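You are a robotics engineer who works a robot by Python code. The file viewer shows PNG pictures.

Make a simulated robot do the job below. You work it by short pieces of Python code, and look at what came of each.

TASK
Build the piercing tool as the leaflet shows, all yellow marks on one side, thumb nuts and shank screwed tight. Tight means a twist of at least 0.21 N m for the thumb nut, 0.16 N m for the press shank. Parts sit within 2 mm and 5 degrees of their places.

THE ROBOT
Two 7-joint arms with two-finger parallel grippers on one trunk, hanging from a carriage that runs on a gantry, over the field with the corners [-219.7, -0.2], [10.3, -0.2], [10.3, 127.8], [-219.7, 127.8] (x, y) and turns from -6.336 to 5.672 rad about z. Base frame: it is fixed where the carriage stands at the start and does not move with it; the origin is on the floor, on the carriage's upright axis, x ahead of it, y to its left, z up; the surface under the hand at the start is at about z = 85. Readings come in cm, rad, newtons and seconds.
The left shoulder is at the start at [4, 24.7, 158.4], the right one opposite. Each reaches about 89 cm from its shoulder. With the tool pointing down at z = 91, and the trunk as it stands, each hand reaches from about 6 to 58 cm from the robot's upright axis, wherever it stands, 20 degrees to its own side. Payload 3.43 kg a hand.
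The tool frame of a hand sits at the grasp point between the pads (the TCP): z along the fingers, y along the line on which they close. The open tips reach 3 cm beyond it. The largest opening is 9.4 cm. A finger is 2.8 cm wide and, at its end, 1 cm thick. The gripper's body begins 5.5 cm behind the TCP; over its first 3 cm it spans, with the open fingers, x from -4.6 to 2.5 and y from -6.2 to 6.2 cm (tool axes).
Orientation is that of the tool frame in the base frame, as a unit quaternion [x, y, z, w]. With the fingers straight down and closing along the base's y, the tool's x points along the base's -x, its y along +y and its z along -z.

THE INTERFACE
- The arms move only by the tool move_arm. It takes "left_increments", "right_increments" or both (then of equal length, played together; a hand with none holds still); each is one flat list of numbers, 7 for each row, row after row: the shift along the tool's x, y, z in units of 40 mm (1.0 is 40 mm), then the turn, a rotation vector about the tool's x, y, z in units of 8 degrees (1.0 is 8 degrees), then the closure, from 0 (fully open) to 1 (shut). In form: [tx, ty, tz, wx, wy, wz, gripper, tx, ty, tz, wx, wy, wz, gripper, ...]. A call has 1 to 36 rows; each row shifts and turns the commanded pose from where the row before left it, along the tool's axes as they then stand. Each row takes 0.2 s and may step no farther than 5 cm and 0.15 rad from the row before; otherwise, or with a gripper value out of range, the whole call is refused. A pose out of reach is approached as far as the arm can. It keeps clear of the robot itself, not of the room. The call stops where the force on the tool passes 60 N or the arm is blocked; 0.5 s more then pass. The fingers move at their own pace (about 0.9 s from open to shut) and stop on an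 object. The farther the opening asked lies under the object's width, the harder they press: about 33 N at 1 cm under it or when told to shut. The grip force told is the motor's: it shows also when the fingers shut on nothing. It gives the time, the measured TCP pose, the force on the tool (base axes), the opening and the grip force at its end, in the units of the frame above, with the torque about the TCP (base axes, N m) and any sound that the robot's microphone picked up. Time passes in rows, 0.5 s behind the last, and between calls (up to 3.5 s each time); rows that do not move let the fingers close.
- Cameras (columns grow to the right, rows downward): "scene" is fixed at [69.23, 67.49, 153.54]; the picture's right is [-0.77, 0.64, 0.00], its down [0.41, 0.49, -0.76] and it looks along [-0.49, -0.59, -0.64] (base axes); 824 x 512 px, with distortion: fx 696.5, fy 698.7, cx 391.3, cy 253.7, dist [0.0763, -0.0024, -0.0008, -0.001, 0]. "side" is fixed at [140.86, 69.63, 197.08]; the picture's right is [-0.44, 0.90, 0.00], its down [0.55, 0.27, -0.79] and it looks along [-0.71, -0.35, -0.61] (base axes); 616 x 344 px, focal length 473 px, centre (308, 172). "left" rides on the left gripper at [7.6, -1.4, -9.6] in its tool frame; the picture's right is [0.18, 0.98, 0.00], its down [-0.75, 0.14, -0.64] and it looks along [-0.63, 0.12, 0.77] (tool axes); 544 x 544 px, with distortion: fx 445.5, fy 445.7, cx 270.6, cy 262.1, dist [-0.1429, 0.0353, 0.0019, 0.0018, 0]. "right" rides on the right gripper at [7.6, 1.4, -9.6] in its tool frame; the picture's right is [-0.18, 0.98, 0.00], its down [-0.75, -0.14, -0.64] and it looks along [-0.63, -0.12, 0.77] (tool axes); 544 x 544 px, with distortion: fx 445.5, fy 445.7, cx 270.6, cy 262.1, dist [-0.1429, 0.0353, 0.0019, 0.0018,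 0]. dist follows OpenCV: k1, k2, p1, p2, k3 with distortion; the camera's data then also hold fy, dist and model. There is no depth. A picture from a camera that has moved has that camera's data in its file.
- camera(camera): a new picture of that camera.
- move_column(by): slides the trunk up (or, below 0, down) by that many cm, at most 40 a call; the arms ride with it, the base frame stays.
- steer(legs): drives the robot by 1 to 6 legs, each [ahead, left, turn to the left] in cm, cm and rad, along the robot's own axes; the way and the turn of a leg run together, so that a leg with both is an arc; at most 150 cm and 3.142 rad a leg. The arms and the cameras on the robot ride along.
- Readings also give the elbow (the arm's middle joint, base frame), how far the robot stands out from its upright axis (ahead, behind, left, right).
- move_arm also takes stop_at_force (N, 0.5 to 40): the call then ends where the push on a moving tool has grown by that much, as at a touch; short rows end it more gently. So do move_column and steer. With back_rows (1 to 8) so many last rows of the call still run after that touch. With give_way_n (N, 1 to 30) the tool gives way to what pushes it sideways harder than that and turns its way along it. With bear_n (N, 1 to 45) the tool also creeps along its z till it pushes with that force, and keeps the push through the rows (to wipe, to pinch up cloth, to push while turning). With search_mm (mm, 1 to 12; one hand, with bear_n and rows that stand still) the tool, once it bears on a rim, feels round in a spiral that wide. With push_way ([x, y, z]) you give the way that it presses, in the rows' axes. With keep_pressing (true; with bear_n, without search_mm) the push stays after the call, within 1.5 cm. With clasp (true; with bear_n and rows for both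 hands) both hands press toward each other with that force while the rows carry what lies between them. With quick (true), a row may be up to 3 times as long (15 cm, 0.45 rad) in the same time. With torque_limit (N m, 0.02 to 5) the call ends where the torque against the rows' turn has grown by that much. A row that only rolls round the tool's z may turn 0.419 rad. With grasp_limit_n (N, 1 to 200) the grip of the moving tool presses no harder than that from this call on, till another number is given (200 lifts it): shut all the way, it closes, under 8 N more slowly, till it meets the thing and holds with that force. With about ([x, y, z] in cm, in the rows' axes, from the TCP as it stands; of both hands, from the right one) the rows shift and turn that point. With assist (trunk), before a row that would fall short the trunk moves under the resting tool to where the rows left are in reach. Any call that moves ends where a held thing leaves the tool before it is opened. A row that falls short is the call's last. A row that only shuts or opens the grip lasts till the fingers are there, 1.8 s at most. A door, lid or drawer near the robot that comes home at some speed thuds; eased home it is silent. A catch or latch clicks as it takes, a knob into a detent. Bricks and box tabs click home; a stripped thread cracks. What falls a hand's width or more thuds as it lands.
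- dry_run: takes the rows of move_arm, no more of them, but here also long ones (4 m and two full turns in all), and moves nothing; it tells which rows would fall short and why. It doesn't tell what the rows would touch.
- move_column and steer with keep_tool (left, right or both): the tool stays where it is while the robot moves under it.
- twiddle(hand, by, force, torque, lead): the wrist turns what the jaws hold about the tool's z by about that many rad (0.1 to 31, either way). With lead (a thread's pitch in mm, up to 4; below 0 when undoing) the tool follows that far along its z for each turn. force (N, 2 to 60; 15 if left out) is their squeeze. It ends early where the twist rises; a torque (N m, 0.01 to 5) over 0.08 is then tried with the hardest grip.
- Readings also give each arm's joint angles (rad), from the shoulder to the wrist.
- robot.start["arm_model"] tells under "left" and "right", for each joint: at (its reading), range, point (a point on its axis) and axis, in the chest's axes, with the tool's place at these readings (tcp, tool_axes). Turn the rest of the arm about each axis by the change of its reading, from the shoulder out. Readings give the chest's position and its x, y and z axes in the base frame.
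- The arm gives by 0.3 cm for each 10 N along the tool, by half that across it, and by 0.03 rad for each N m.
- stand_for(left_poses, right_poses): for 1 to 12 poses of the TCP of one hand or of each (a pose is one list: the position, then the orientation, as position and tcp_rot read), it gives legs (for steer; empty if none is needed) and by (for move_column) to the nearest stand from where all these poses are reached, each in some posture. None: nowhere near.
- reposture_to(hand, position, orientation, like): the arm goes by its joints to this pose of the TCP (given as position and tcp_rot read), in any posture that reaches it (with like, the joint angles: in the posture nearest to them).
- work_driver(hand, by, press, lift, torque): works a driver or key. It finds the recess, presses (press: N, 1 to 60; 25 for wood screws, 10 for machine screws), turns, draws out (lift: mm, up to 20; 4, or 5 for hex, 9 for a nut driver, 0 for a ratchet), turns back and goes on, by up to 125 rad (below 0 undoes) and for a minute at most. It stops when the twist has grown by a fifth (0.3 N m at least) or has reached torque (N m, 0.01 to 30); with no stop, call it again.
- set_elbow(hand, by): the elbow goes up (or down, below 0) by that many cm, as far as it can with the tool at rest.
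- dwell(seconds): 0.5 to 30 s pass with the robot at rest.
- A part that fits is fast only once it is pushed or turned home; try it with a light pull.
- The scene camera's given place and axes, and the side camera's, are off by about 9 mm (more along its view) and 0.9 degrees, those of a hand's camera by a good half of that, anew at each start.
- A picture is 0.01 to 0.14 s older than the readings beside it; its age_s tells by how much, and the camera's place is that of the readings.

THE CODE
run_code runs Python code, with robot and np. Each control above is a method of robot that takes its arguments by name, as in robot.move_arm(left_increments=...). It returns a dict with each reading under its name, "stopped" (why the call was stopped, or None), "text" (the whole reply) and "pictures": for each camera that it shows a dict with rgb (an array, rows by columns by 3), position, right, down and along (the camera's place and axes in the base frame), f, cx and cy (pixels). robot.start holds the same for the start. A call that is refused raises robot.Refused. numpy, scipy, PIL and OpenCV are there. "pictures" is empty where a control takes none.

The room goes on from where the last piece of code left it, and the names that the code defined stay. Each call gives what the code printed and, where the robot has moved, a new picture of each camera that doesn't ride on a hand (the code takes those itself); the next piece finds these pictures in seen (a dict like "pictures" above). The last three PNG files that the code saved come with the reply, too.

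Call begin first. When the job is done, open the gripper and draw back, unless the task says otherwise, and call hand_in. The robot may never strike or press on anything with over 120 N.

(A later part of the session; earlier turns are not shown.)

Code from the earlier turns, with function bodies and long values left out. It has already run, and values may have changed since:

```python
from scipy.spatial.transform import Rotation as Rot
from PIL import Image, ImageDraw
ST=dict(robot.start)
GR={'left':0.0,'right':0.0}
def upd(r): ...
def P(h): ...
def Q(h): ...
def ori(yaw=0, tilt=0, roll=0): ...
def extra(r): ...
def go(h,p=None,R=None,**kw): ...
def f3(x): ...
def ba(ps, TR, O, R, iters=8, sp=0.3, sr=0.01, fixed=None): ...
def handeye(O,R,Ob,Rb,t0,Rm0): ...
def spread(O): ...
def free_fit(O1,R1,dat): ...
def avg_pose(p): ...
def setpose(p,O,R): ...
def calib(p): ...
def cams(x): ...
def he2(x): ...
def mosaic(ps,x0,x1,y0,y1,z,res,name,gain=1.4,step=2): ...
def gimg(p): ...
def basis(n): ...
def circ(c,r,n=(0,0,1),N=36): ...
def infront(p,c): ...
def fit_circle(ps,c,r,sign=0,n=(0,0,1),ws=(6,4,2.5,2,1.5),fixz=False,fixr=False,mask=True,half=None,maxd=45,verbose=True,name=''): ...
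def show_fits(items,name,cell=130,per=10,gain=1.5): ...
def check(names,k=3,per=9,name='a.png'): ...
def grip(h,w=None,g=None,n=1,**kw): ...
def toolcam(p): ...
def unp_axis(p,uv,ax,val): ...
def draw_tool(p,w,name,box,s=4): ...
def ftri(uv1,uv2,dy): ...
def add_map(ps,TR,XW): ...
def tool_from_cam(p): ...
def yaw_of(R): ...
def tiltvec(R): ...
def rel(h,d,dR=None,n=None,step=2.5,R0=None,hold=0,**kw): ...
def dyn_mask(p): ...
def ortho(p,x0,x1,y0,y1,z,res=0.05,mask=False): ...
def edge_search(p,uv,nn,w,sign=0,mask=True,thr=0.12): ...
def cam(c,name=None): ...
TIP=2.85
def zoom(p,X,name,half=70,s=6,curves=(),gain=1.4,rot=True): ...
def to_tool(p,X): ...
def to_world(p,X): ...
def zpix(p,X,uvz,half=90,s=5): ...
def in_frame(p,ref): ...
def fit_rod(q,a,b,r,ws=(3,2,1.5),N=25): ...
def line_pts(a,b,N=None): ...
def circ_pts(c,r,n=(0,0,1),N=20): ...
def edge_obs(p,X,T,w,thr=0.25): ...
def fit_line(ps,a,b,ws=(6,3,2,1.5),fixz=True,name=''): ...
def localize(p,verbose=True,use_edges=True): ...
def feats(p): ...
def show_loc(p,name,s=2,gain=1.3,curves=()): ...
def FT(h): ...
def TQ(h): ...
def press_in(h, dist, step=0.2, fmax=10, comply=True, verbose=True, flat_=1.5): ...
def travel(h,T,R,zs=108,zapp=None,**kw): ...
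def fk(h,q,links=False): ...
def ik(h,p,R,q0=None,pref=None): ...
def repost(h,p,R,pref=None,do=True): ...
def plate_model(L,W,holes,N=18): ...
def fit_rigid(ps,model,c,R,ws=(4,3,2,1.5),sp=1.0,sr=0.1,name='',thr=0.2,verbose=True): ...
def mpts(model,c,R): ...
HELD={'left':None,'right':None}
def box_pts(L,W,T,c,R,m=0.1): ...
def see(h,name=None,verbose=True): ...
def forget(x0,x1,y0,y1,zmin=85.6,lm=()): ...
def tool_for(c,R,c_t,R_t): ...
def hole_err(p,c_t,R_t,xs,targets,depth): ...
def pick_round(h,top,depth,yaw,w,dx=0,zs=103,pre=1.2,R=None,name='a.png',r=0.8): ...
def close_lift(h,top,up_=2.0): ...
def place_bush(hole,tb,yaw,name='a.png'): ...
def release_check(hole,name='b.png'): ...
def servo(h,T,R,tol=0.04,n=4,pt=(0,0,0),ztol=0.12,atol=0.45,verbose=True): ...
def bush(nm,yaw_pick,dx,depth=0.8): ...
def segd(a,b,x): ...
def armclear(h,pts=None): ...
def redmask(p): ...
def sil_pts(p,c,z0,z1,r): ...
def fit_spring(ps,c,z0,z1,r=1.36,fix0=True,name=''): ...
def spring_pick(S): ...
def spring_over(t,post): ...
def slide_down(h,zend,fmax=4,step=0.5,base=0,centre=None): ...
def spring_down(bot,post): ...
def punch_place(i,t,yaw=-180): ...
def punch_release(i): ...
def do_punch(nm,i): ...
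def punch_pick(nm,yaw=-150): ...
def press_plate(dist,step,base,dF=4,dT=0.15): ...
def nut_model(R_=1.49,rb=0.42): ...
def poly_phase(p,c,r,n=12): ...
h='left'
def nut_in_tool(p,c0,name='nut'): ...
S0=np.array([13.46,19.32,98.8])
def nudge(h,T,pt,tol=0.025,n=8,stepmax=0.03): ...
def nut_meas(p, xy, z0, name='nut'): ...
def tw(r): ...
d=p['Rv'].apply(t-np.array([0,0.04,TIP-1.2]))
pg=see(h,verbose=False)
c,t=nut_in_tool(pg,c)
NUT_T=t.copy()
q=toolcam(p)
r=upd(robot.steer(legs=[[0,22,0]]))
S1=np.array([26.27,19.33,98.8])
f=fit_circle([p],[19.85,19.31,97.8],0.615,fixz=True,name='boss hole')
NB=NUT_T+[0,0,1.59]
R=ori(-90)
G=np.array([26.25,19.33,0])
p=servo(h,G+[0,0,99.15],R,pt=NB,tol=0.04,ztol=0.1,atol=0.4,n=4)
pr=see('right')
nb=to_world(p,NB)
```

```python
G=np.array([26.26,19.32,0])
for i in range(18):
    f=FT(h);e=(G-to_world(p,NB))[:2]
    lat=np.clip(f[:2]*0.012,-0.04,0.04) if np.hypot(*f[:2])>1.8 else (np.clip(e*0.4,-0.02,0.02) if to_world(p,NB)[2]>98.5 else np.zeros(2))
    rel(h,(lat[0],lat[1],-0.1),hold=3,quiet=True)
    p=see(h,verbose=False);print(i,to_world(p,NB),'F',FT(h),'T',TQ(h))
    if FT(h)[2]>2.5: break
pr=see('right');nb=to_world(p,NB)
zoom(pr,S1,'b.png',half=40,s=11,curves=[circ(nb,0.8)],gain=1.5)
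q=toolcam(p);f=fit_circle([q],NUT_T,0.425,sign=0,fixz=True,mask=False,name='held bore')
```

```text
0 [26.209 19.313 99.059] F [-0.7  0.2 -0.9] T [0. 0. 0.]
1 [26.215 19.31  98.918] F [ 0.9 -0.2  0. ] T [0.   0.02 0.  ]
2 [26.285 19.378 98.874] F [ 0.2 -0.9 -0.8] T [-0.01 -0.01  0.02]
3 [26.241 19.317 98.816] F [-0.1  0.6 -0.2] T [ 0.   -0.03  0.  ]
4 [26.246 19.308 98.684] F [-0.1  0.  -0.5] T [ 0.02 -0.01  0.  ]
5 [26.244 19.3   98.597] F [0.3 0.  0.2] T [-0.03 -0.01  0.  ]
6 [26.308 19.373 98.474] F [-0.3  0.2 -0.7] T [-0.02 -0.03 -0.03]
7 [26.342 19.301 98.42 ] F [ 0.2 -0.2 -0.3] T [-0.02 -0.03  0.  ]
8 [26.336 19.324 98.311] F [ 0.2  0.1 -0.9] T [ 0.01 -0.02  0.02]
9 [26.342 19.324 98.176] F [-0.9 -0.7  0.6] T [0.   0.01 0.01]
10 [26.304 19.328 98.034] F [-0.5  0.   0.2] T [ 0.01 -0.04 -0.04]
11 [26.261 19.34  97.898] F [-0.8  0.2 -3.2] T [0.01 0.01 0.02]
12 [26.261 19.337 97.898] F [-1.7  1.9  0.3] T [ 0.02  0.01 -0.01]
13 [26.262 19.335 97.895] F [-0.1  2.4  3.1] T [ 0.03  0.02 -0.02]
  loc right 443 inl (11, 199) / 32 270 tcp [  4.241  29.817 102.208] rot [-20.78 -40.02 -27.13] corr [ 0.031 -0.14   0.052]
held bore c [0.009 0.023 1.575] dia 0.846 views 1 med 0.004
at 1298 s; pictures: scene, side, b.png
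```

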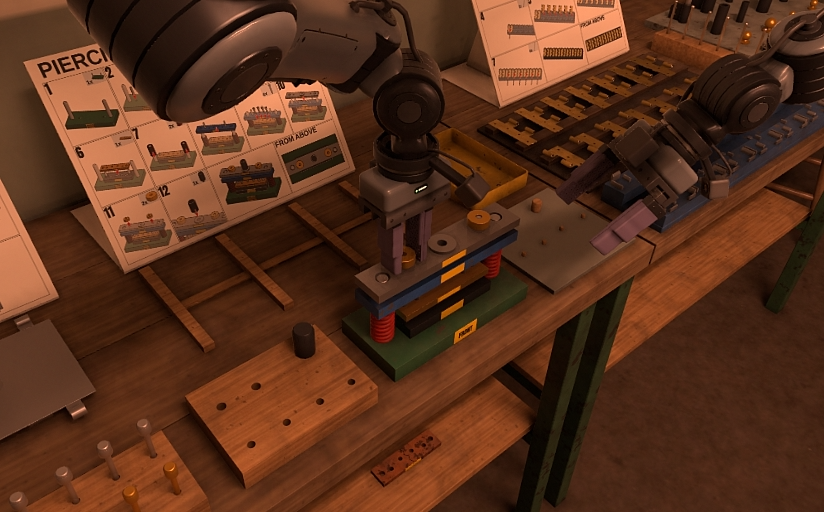

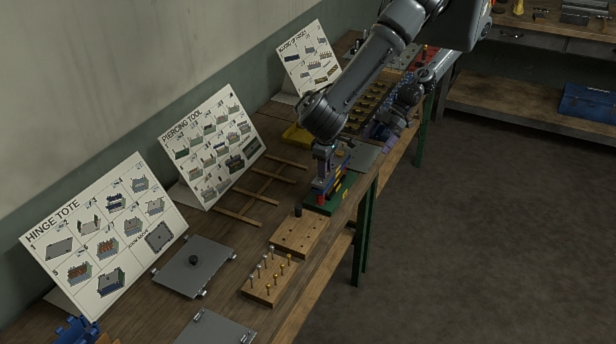

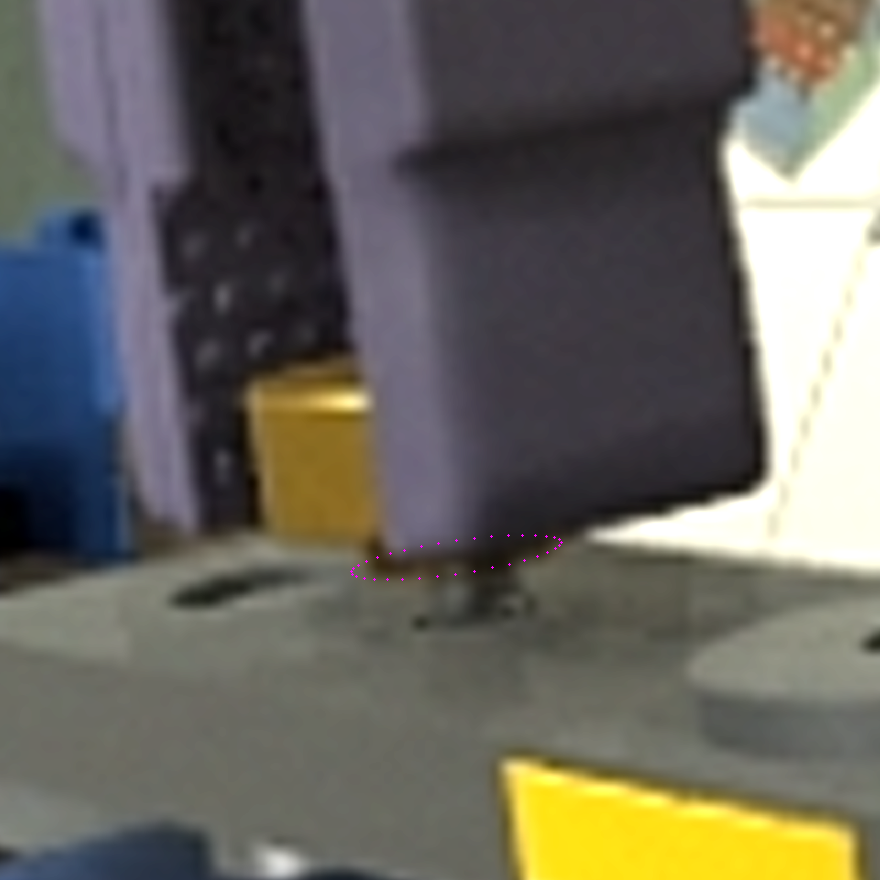

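```python
rel(h,(0,0.03,0),hold=3)
r=upd(robot.twiddle(hand='left',by=18.85,lead=1.3,force=15,torque=0.06));tw(r)
GR[h]=1-ST['left_grip_width']/9.4;HELD[h]=None
p=see(h,'a.png');pr=see('right')
zoom(pr,S1,'b.png',half=40,s=11,curves=[circ([26.26,19.32,97.415],0.8),circ([26.26,19.32,99.0],1.48)],gain=1.5)
zoom(pr,S0,'c.png',half=40,s=11,curves=[circ([13.44,19.32,97.415],0.8),circ([13.44,19.32,99.0],1.48)],gain=1.5)
```

```text
left t 1299.2 pos [ 26.29  19.36 101.15] rot(deg) [ -0.13   0.38 -89.68] F [-0.2, 2.3, 2.9] T [0.05, 0.02, 0.02] w 2.84 gf 32.7 stop: None
['t: 1361.1', 'left_position: [26.29, 19.25, 100.87]', 'left_tcp_rot: [0.767, -0.642, -0.003, -0.005]', 'left_ft_force: [-0.5, 0.1, -0.4]', 'left_mean force: [0.04, -0.05, 0.09]', 'left_wrist_torque: [0.0, 0.02, 0.0]', 'left_grip_width: 4.44', 'left_gripper_force: 0.0', 'left_joint angles: [0.567, 0.712, -1.424, 1.714, -1.038, -0.766, -0.675]', 'fingers rolled: 16.581', 'strokes: 7']
  loc left 444 inl (10, 109) / 15 141 tcp [ 26.294  19.249 100.838] rot [  0.65  -0.06 100.13] corr [-0.029 -0.04  -0.03 ]
  loc right 445 inl (8, 196) / 26 257 tcp [  4.243  29.817 102.225] rot [-20.79 -40.02 -27.14] corr [ 0.033 -0.13   0.057]
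at 1361 s; pictures: scene, side, a.png, b.png, c.png
```

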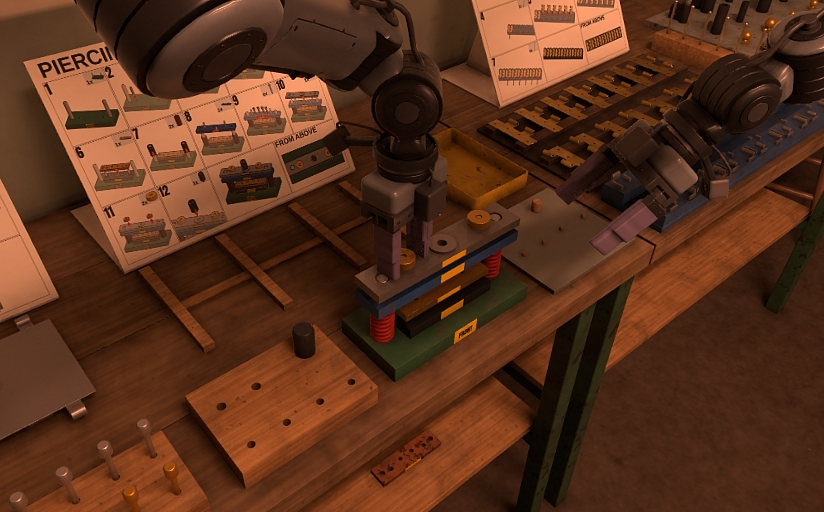

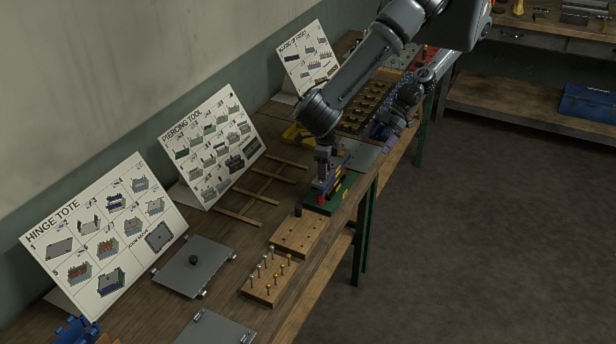

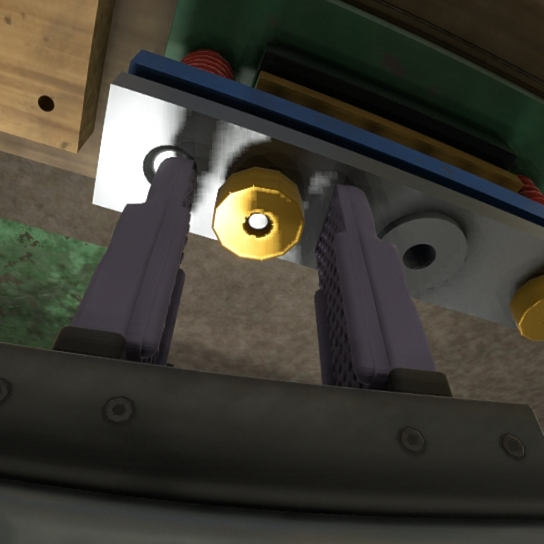

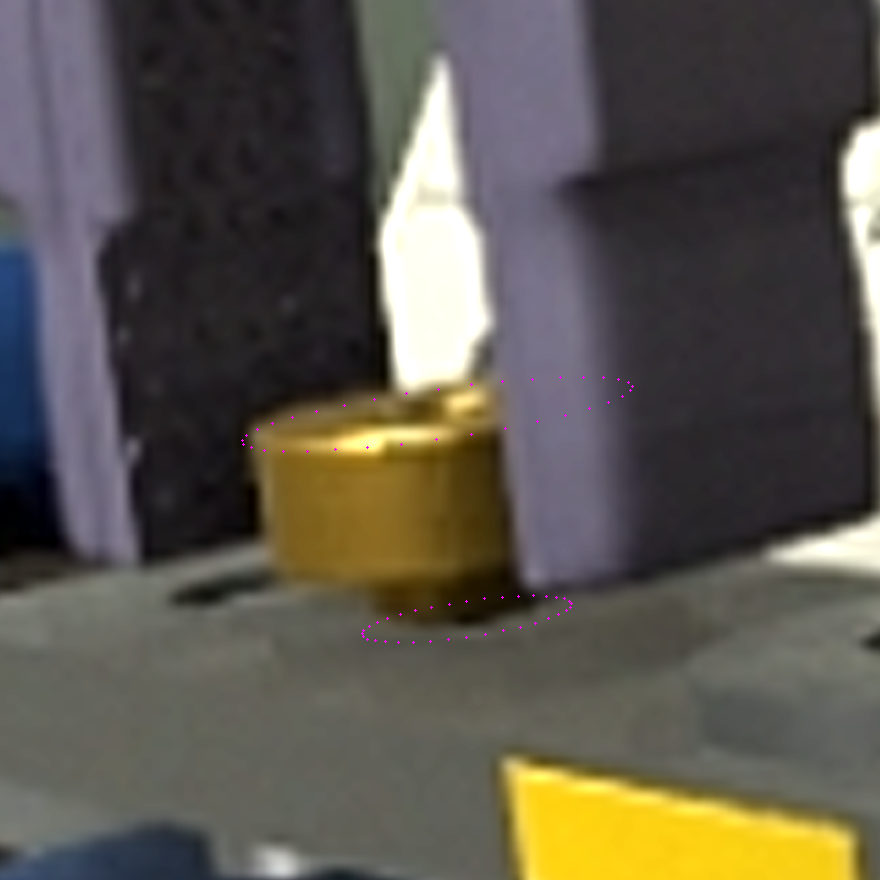

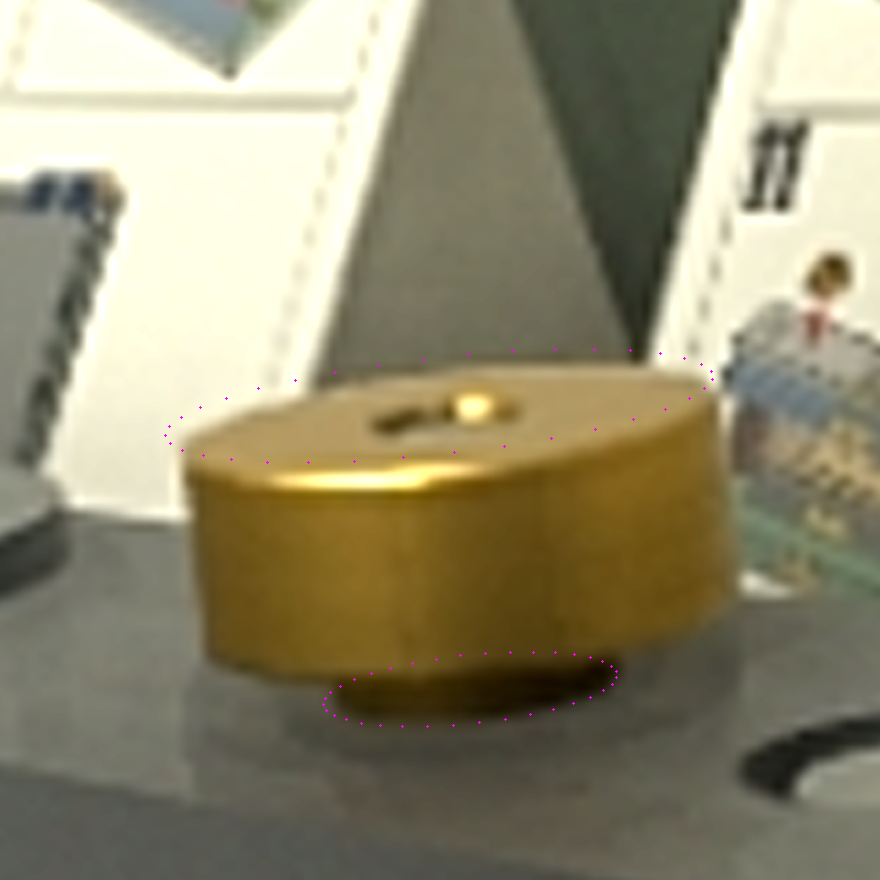

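```python
print(r['text']);print([k for k in r.keys()]);print(r['stopped'])
print(robot.start['arm_model']['left']['range'])
```

```text
t: 1361.1
left_position: [26.29, 19.25, 100.87]
left_tcp_rot: [0.767, -0.642, -0.003, -0.005]
left_ft_force: [-0.5, 0.1, -0.4]
left_mean force: [0.04, -0.05, 0.09]
left_wrist_torque: [0.0, 0.02, 0.0]
left_grip_width: 4.44
left_gripper_force: 0.0
left_joint angles: [0.567, 0.712, -1.424, 1.714, -1.038, -0.766, -0.675]
left_elbow: [51.95, 28.7, 137.88]
right_position: [4.19, 29.93, 102.24]
right_tcp_rot: [0.218, 0.898, -0.091, 0.373]
right_ft_force: [-1.0, -0.4, 0.1]
right_mean force: [-0.23, -0.05, -0.1]
right_wrist_torque: [0.0, 0.03, 0.01]
right_grip_width: 9.38
right_gripper_force: 0.1
right_joint angles: [-0.267, 0.682, -1.054, 1.854, 0.014, -0.349, 0.105]
right_elbow: [-36.31, 49.28, 133.81]
trunk travel left (down, up): [-76.5, 1.6]
robot x, y, heading: [7.51, 47.79, -1.568]
stands out: [38.8, 9.4, 51.8, 51.9]
chest position: [7.68, 47.55, 161.28]
chest axes: [[0.0049, -1.0, 0.0], [1.0, 0.0049, 0.0], [0.0, 0.0, 1.0]]
fingers rolled: 16.581
strokes: 7
['stopped', 'text', 't', 'left_position', 'left_tcp_rot', 'left_ft_force', 'left_mean force', 'left_wrist_torque', 'left_grip_width', 'left_gripper_force', 'left_joint angles', 'left_elbow', 'right_position', 'right_tcp_rot', 'right_ft_force', 'right_mean force', 'right_wrist_torque', 'right_grip_width', 'right_gripper_force', 'right_joint angles', 'right_elbow', 'trunk travel left (down, up)', 'robot x, y, heading', 'stands out', 'chest position', 'chest axes', 'fingers rolled', 'strokes', 'pictures']
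None
[[-1.15192, 2.96706], [-0.40143, 2.56563], [-2.56563, 2.56563], [0.03491, 2.51327], [-1.46608, 1.46608], [-2.00713, 2.00713], [-3.00197, 3.00197]]
at 1361 s; pictures: none, as the robot has not moved
```

```python
r=upd(robot.twiddle(hand='left',by=12,lead=1.25,force=15,torque=0.07));tw(r);print(r['stopped'])
GR[h]=1-ST['left_grip_width']/9.4
p=see(h,'a.png');pr=see('right')
zoom(pr,S1,'b.png',half=40,s=11,curves=[circ([26.26,19.32,97.415],0.8),circ([26.26,19.32,99.0],1.48)],gain=1.5)
```

```text
['t: 1401.0', 'left_position: [26.3, 19.24, 100.6]', 'left_tcp_rot: [-0.606, 0.795, 0.005, 0.006]', 'left_ft_force: [0.4, -0.2, -0.3]', 'left_mean force: [0.24, 0.11, -0.09]', 'left_wrist_torque: [-0.02, -0.02, 0.0]', 'left_grip_width: 4.56', 'left_gripper_force: 0.0', 'left_joint angles: [0.6, 0.709, -1.47, 1.707, -1.03, -0.749, -1.098]', 'fingers rolled: 7.453', 'strokes: 5', 'stopped: the twist at the wrist rose to the torque asked for']
the twist at the wrist rose to the torque asked for
  loc left 446 inl (25, 70) / 31 95 tcp [ 26.301  19.275 100.647] rot [ 0.79 -0.21 74.66] corr [-0.024 -0.006 -0.02 ]
  loc right 447 inl (8, 209) / 33 265 tcp [  4.241  29.837 102.218] rot [-20.83 -40.03 -27.15] corr [ 0.031 -0.11   0.05 ]
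at 1401 s; pictures: scene, side, a.png, b.png
```

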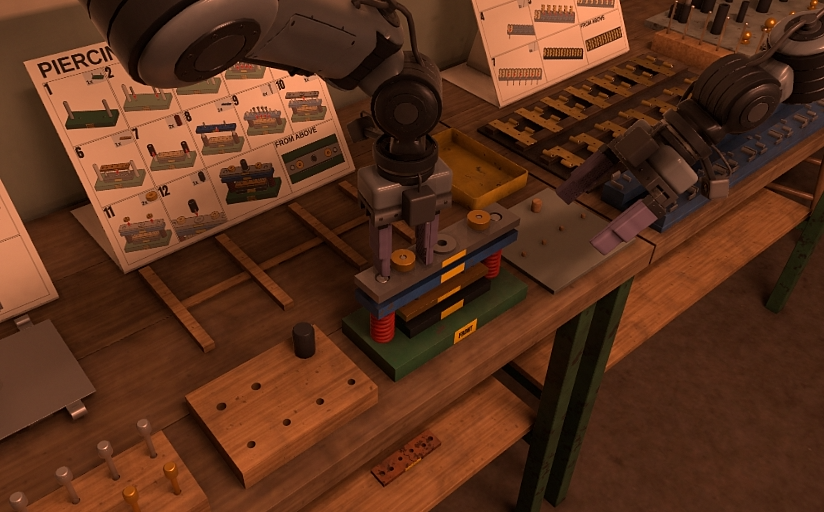

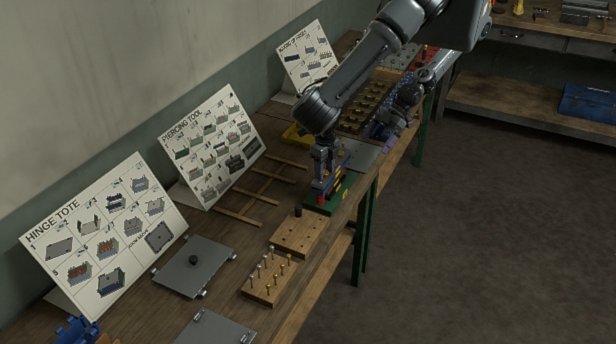

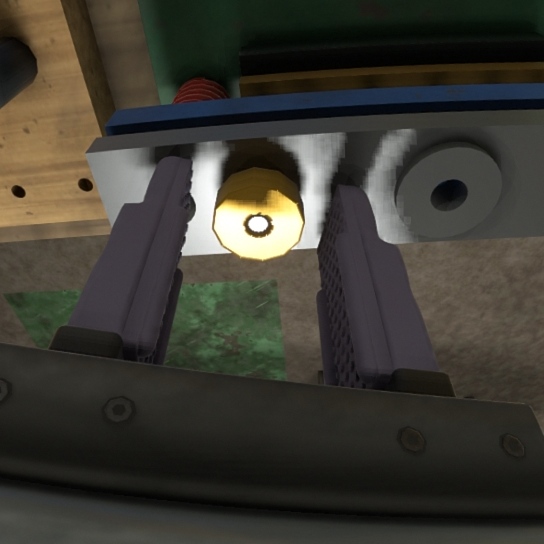

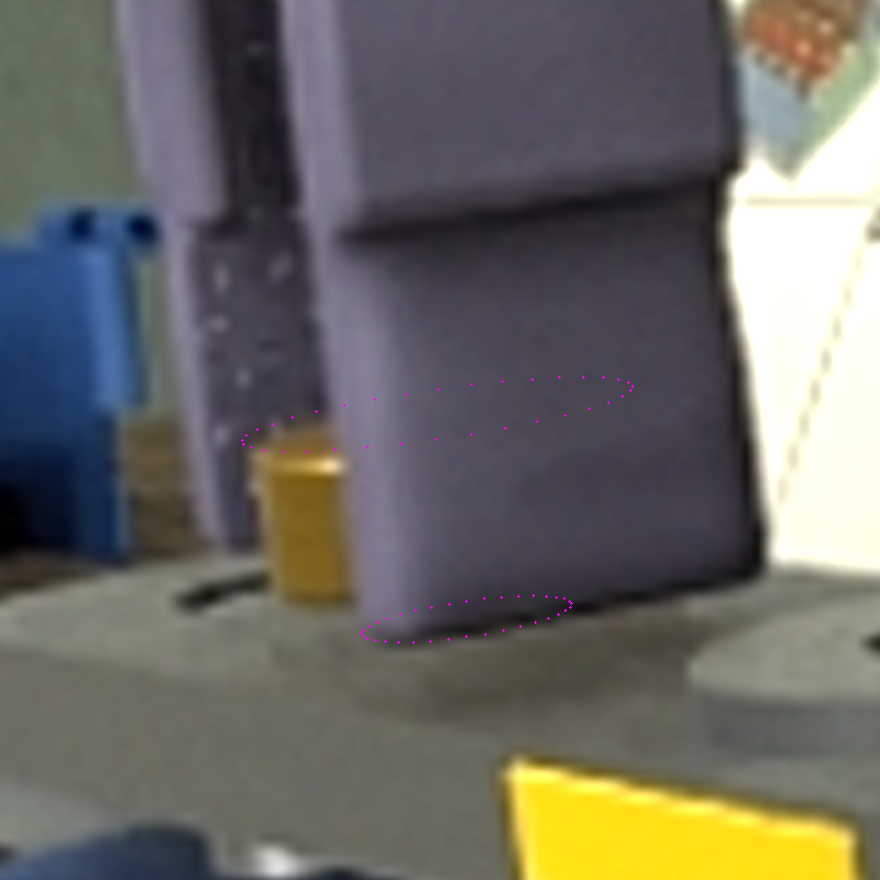

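```python
def unwind(h,yaws,z=None):
    pos=np.array(P(h),float)
    if z is not None: pos[2]=z
    for y in yaws: go(h,pos,ori(y),quiet=True)
    print(ST['left_joint angles'])
rel(h,(0,0,1.8),step=0.6,quiet=True,stop_at_force=5)
unwind(h,[130,190,260])
p=see(h)
N1=np.array([26.26,19.32,98.92])
f=fit_circle([p],N1,1.47,fixz=True,half=1,name='nut1 rim')
ph=poly_phase(p,N1,1.45)
Image.fromarray(p['rgb']).save('a.png')
zoom(p,N1,'b.png',half=70,s=6,curves=[circ(N1,0.42),circ(N1,1.45)])
```

```text
[0.093, 0.569, -0.71, 1.738, -1.293, -1.063, 1.831]
  loc left 448 inl (52, 72) / 81 108 tcp [ 26.198  19.341 102.44 ] rot [   0.09   -0.01 -100.43] corr [ 0.054  0.007 -0.084]
nut1 rim c [26.264 19.294 98.92 ] dia 2.923 views 1 med 0.010
  flat normal at 15.4 deg, across flats 2.891 [ 0.004 -0.035]
at 1409 s; pictures: scene, side, a.png, b.png
```

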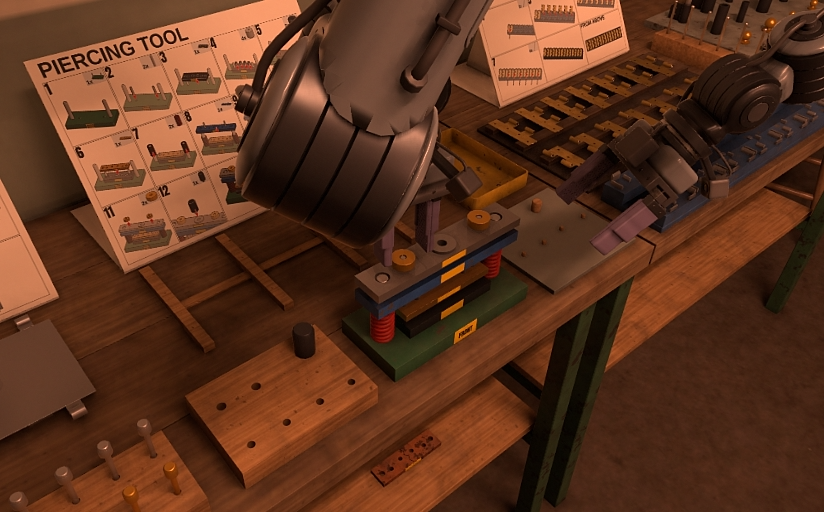

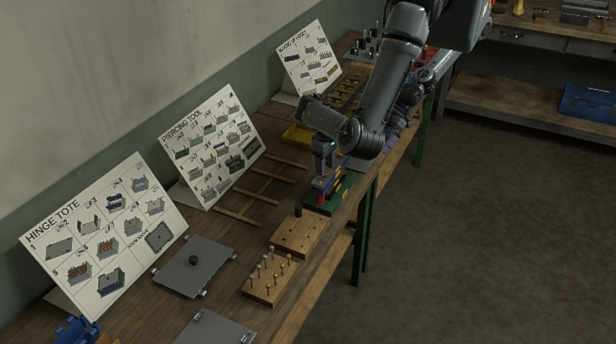

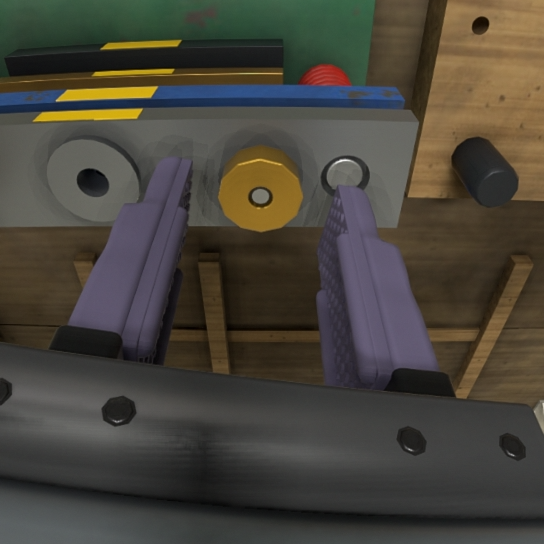

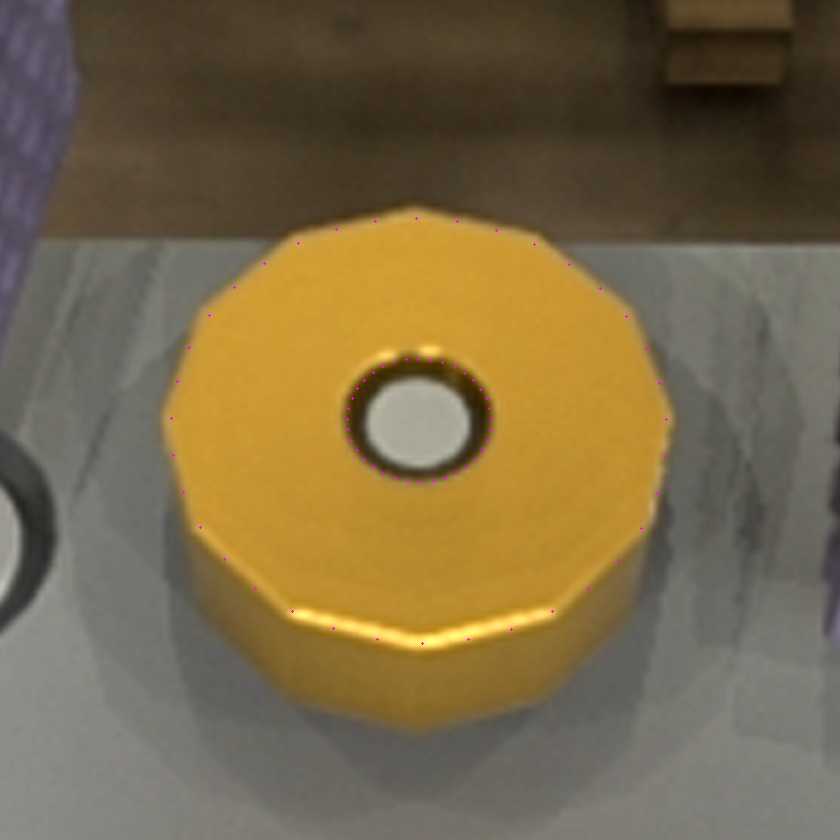

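```python
def mtq(h,n=4):
    v=[];f=[]
    for i in range(n):
        r=upd(robot.dwell(seconds=0.5));extra(r);v.append(r[h+'_wrist_torque']);f.append(r[h+'_ft_force'])
    return np.mean(v,0),np.mean(f,0)
def yaw_of(R): 
    x=R.apply([0,1,0]);return np.degrees(np.arctan2(x[1],x[0]))
def grip_on(h,N,yaw,dz=1.7):
    R=ori(yaw)
    p=see(h,verbose=False)
    go(h,P(h),R,quiet=True)
    p=servo(h,N+[0,0,dz+1.5],R,pt=(0,0.035,0),tol=0.06,n=2,verbose=False)
    rel(h,N+[0,0,dz]-to_world(p,(0,0.035,0)),step=0.4,stop_at_force=4,quiet=True,R0=p['Rv'])
    p=servo(h,N+[0,0,dz],R,pt=(0,0.035,0),tol=0.045,n=4,ztol=0.08,verbose=False)
    print('  part in tool',to_tool(p,N))
    t0,f0=mtq(h,4);print('  zero',t0,f0)
    grip(h,g=1.0,n=1,quiet=True);grip(h,g=1.0,n=2)
    return t0
def turn_step(h,deg,N,t0,r_=1.45,phase=True):
    f=FT(h);d=np.clip(np.array(f)*[0.012,0.012,0.02],-0.04,0.04)*(np.abs(f)>2)
    rel(h,d,Rot.from_euler('z',-deg,degrees=True),n=max(1,int(np.ceil(abs(deg)/2))),hold=1,quiet=True)
    t,f=mtq(h,3);p=see(h,verbose=False)
    print('close dir %.1f'%yaw_of(p['Rv']),'(kin %.1f)'%yaw_of(Q(h)),'Tz %.3f'%(t[2]-t0[2]),'F',f.round(1),'w',ST[h+'_grip_width'],end=' ')
    if phase: poly_phase(p,N,r_)
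    else: print()
    return t[2]-t0[2],p
N1=np.array([26.26,19.30,98.92])
t0=grip_on(h,N1,-74.6)
for i in range(12):
    tz,p=turn_step(h,3,N1,t0)
    if tz>0.15: break
Image.fromarray(p['rgb']).save('a.png')
```

```text
part in tool [0.012 0.034 1.652]
  zero [-0.     0.02   0.005] [ 0.175 -0.125 -0.2  ]
left t 1416.7 pos [ 26.16  19.35 100.7 ] rot(deg) [ -0.12  -0.37 -74.47] F [-0.6, 0.0, 0.0] T [-0.01, 0.01, 0.03] w 2.92 gf 33.0 stop: None
close dir 12.4 (kin 12.3) Tz 0.025 F [ 0.3  0.3 -0.1] w 2.92   flat normal at 11.8 deg, across flats 2.882 [-0.001 -0.03 ]
close dir 9.5 (kin 9.6) Tz 0.022 F [ 0.2 -0.3  0.1] w 2.92   flat normal at 9.0 deg, across flats 2.877 [-0.002 -0.024]
close dir 6.5 (kin 6.5) Tz 0.035 F [-0.1  0.9  0.4] w 2.92   flat normal at 6.0 deg, across flats 2.871 [ 0.013 -0.029]
close dir 3.5 (kin 3.4) Tz 0.048 F [ 0.2 -0.3  0.1] w 2.92   flat normal at 2.8 deg, across flats 2.871 [ 0.019 -0.036]
close dir 0.6 (kin 0.6) Tz 0.045 F [-0.6  0.1  0.2] w 2.92   flat normal at 0.2 deg, across flats 2.865 [-0.003 -0.026]
close dir -2.4 (kin -2.3) Tz 0.045 F [0.  0.6 0.6] w 2.92   flat normal at 27.2 deg, across flats 2.867 [ 0.007 -0.039]
close dir -5.5 (kin -5.4) Tz 0.035 F [ 0.4 -0.2  0.1] w 2.92   flat normal at 24.2 deg, across flats 2.875 [-0.021 -0.059]
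close dir -8.5 (kin -8.5) Tz 0.052 F [-0.1 -0.2 -0.2] w 2.92   flat normal at 21.3 deg, across flats 2.864 [-0.002 -0.036]
close dir -11.6 (kin -11.5) Tz 0.058 F [-0.3  0.4  0.3] w 2.92   flat normal at 18.1 deg, across flats 2.860 [ 0.004 -0.052]
close dir -14.5 (kin -14.5) Tz 0.022 F [-0.1 -0.1  0.3] w 2.92   flat normal at 14.9 deg, across flats 2.857 [-0.003 -0.056]
close dir -17.6 (kin -17.6) Tz 0.072 F [ 0.  -0.1  0.5] w 2.92   flat normal at 11.8 deg, across flats 2.860 [-0.003 -0.059]
close dir -20.4 (kin -20.5) Tz 0.042 F [ 0.2 -0.2 -0.2] w 2.92   flat normal at 9.0 deg, across flats 2.861 [ 0.001 -0.057]
at 1443 s; pictures: scene, side, a.png
```

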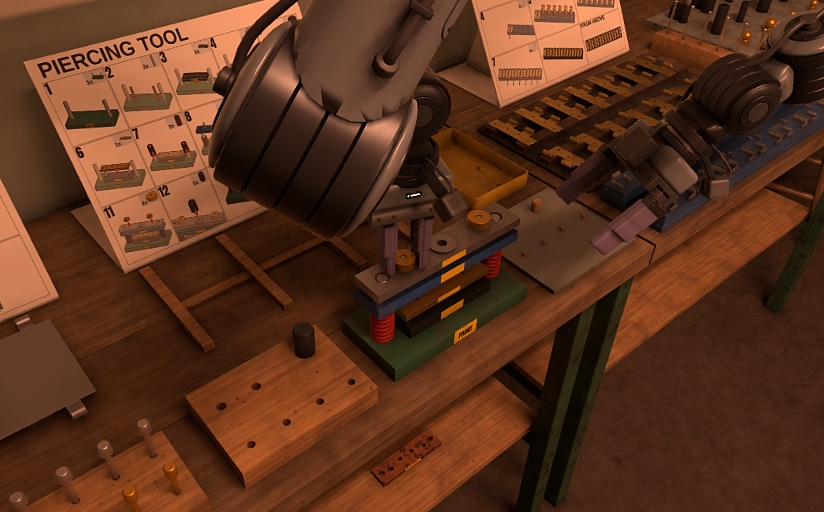

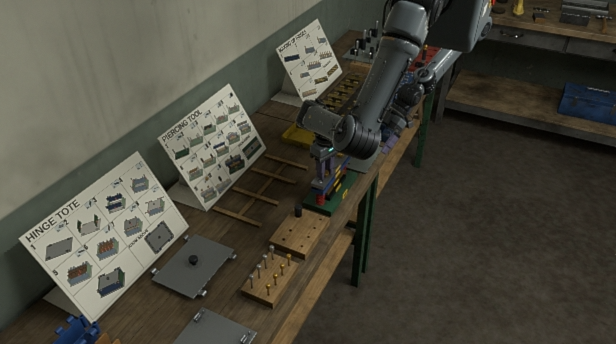

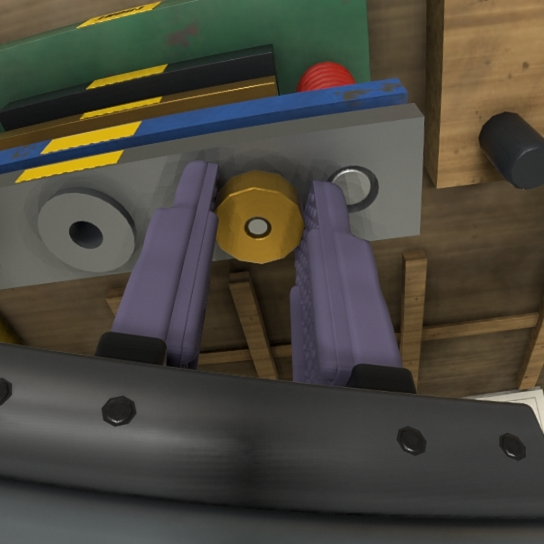

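```python
for i in range(30):
    tz,p=turn_step(h,5,N1,t0)
    if tz>0.11: break
Image.fromarray(p['rgb']).save('a.png')
pr=see('right')
zoom(pr,S1,'b.png',half=40,s=11,curves=[circ([26.26,19.32,97.415],0.8),circ([26.26,19.32,99.0],1.48)],gain=1.5)
print(ST['left_joint angles'])
```

```text
close dir -25.4 (kin -25.4) Tz 0.078 F [ 3.  -0.4 -0.3] w 2.92   flat normal at 4.1 deg, across flats 2.854 [ 0.006 -0.057]
close dir -30.4 (kin -30.4) Tz 0.052 F [0.3 0.4 0.3] w 2.92   flat normal at 30.0 deg, across flats 2.854 [ 0.    -0.067]
close dir -35.3 (kin -35.3) Tz 0.085 F [-0.5 -0.3 -0.3] w 2.92   flat normal at 23.9 deg, across flats 2.865 [-0.006 -0.059]
close dir -40.3 (kin -40.2) Tz 0.058 F [0.3 0.1 0.3] w 2.92   flat normal at 19.5 deg, across flats 2.914 [ 0.023 -0.033]
close dir -45.6 (kin -45.4) Tz 0.075 F [ 1.9  2.2 -0.1] w 2.92   flat normal at 14.6 deg, across flats 2.918 [ 0.038 -0.028]
close dir -50.4 (kin -50.5) Tz 0.068 F [ 0.5 -0.4 -1.5] w 2.92   flat normal at 10.0 deg, across flats 2.926 [0.044 0.001]
close dir -55.5 (kin -55.4) Tz 0.068 F [ 0.2 -0.8  0.2] w 2.92   flat normal at 4.3 deg, across flats 2.880 [ 0.028 -0.016]
close dir -60.4 (kin -60.5) Tz 0.072 F [-0.5 -0.4  0. ] w 2.92   flat normal at 28.8 deg, across flats 2.882 [ 0.    -0.059]
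close dir -65.5 (kin -65.6) Tz 0.055 F [ 1.6 -2.  -0.2] w 2.92   flat normal at 19.0 deg, across flats 2.872 [ 0.018 -0.032]
close dir -70.6 (kin -70.5) Tz 0.055 F [-0.1 -0.1 -0.2] w 2.92   flat normal at 19.4 deg, across flats 2.941 [0.099 0.002]
close dir -75.4 (kin -75.4) Tz 0.092 F [-0.3  0.8  1. ] w 2.92   flat normal at 14.0 deg, across flats 2.921 [ 0.032 -0.054]
close dir -80.5 (kin -80.6) Tz 0.082 F [-0.2  0.1  0.9] w 2.92   flat normal at 9.2 deg, across flats 2.895 [0.056 0.012]
close dir -85.4 (kin -85.4) Tz 0.098 F [-0.9 -1.5  0.1] w 2.89   flat normal at 7.6 deg, across flats 2.897 [ 0.062 -0.008]
close dir -90.5 (kin -90.5) Tz 0.048 F [ 0.1 -0.3 -0.1] w 2.9   flat normal at 8.6 deg, across flats 2.885 [ 0.056 -0.024]
close dir -95.8 (kin -95.8) Tz 0.072 F [ 1.4 -1.7  0.1] w 2.89   flat normal at 5.9 deg, across flats 2.868 [ 0.041 -0.019]
close dir -100.4 (kin -100.4) Tz 0.108 F [-0.1 -0.1  0.2] w 2.86   flat normal at 2.7 deg, across flats 2.857 [ 0.032 -0.009]
close dir -105.6 (kin -105.5) Tz 0.095 F [ 0.6  0.4 -0.1] w 2.86   flat normal at 27.5 deg, across flats 2.859 [ 0.029 -0.026]
close dir -110.4 (kin -110.5) Tz 0.072 F [-0.1  0.1  0.1] w 2.86   flat normal at 23.0 deg, across flats 2.904 [0.001 0.   ]
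close dir -115.5 (kin -115.5) Tz 0.118 F [-0.6  0.   0.1] w 2.86   flat normal at 18.0 deg, across flats 2.883 [-0.02  -0.015]
  loc right 486 inl (8, 188) / 30 245 tcp [  4.227  29.842 102.2  ] rot [ 14.94 -47.63  62.67] corr [ 0.102 -0.135  0.069]
[0.436, 0.707, -1.255, 1.707, -1.054, -0.831, 0.169]
at 1490 s; pictures: scene, side, a.png, b.png
```

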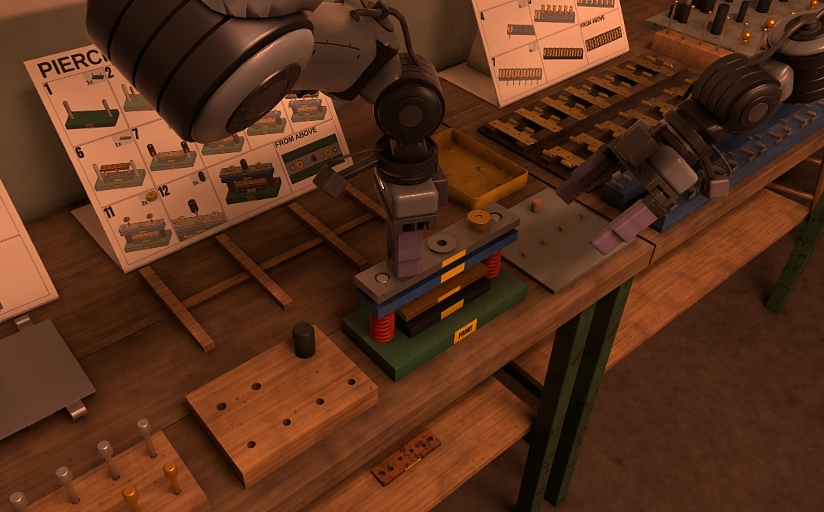

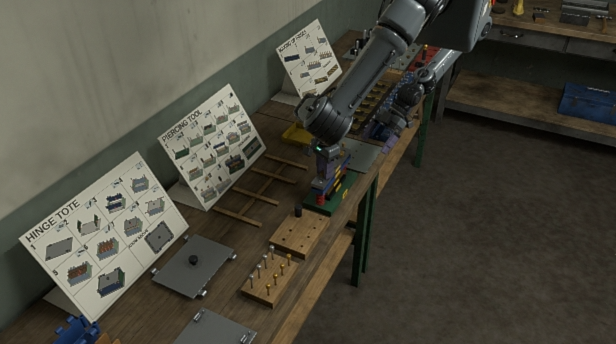

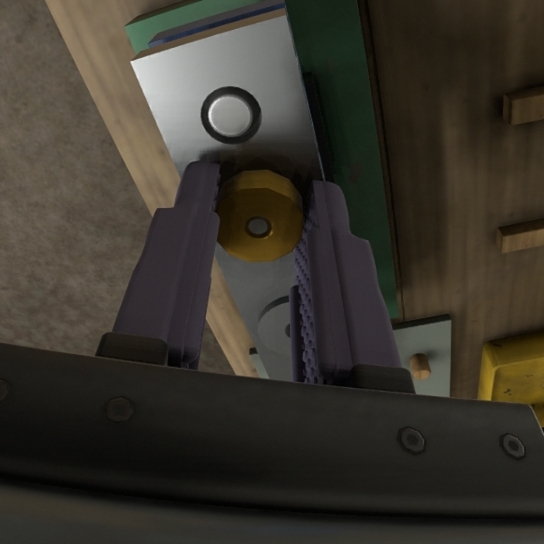

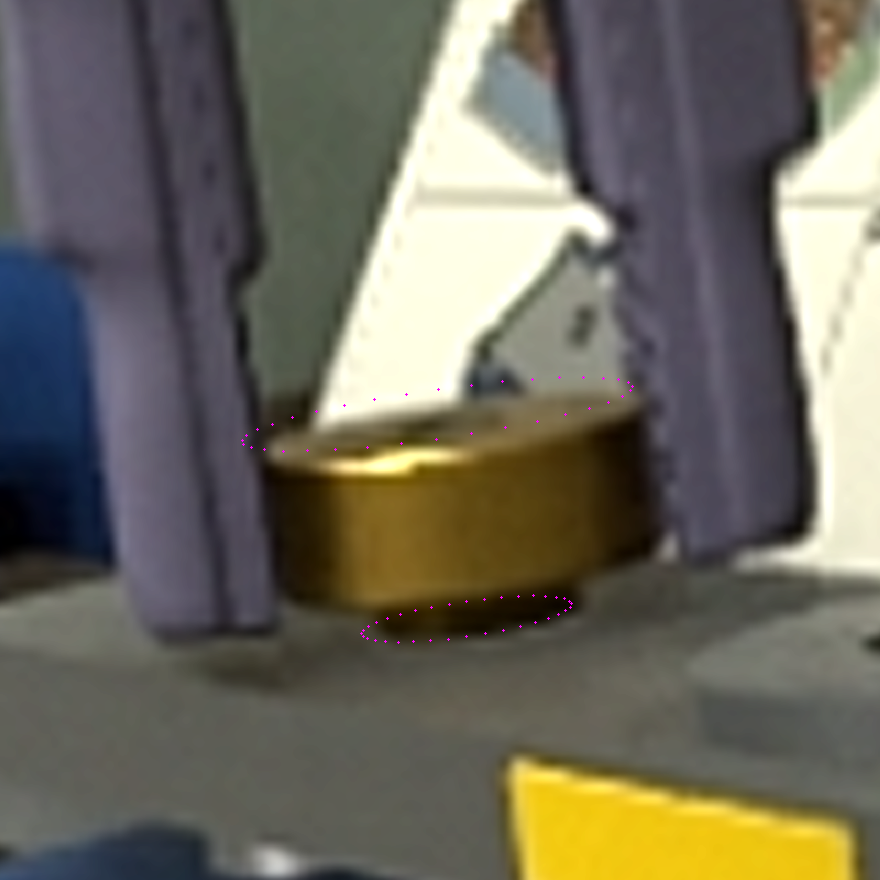

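```python
pr0=pr
for i in range(18):
    tz,p=turn_step(h,6,N1,t0)
    if tz>0.18: break
Image.fromarray(p['rgb']).save('a.png')
pr=see('right')
Image.fromarray(pr['rgb'][::-1,::-1]).resize((1088,1088),Image.BICUBIC).save('b.png')
print(ST['left_joint angles'])
```

```text
close dir -121.3 (kin -121.3) Tz 0.108 F [-0.4 -0.1  0. ] w 2.86   flat normal at 12.2 deg, across flats 2.868 [-0.017  0.001]
close dir -127.4 (kin -127.6) Tz 0.105 F [-0.9 -0.6  0.1] w 2.86   flat normal at 6.0 deg, across flats 2.863 [-0.036 -0.006]
close dir -133.4 (kin -133.5) Tz 0.108 F [-0.1  0.2  0. ] w 2.86   flat normal at 0.7 deg, across flats 2.885 [-0.043  0.011]
close dir -139.3 (kin -139.4) Tz 0.132 F [-1.6 -2.1  0.4] w 2.86   flat normal at 24.4 deg, across flats 2.757 [-0.071  0.017]
close dir -145.5 (kin -145.5) Tz 0.145 F [-1.7 -2.  -0.2] w 2.86   flat normal at 19.8 deg, across flats 2.802 [-0.027  0.018]
close dir -151.3 (kin -151.4) Tz 0.138 F [-1.6 -2.  -0.2] w 2.86   flat normal at 14.9 deg, across flats 2.802 [ 0.008 -0.008]
close dir -157.7 (kin -157.6) Tz 0.158 F [-0.6 -0.8  0.1] w 2.88   flat normal at 10.9 deg, across flats 2.779 [0.015 0.036]
close dir -163.4 (kin -163.3) Tz 0.162 F [-1.6 -1.6 -0.1] w 2.89   flat normal at 9.5 deg, across flats 2.769 [0.012 0.025]
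close dir -169.3 (kin -169.4) Tz 0.115 F [-2.6 -1.   0.1] w 2.89   flat normal at 9.4 deg, across flats 2.767 [-0.003  0.004]
close dir -175.5 (kin -175.5) Tz 0.135 F [ 0.2 -0.   0.2] w 2.84   flat normal at 8.4 deg, across flats 2.763 [-0.016 -0.014]
close dir 178.4 (kin 178.4) Tz 0.168 F [-1.3 -1.5 -0.3] w 2.84   flat normal at 6.9 deg, across flats 2.745 [-0.025 -0.023]
close dir 172.7 (kin 172.7) Tz 0.145 F [-2.5  1.1  0.7] w 2.84   flat normal at 3.7 deg, across flats 2.747 [-0.033 -0.021]
close dir 166.6 (kin 166.7) Tz 0.182 F [0.2 0.6 0.7] w 2.84   flat normal at 28.7 deg, across flats 2.747 [-0.032 -0.029]
  loc right 500 inl (9, 197) / 37 248 tcp [  4.216  29.82  102.186] rot [ 15.01 -47.66  62.7 ] corr [ 0.091 -0.092  0.064]
[0.679, 0.707, -1.581, 1.71, -0.981, -0.712, -1.025]
at 1522 s; pictures: scene, side, a.png, b.png
```

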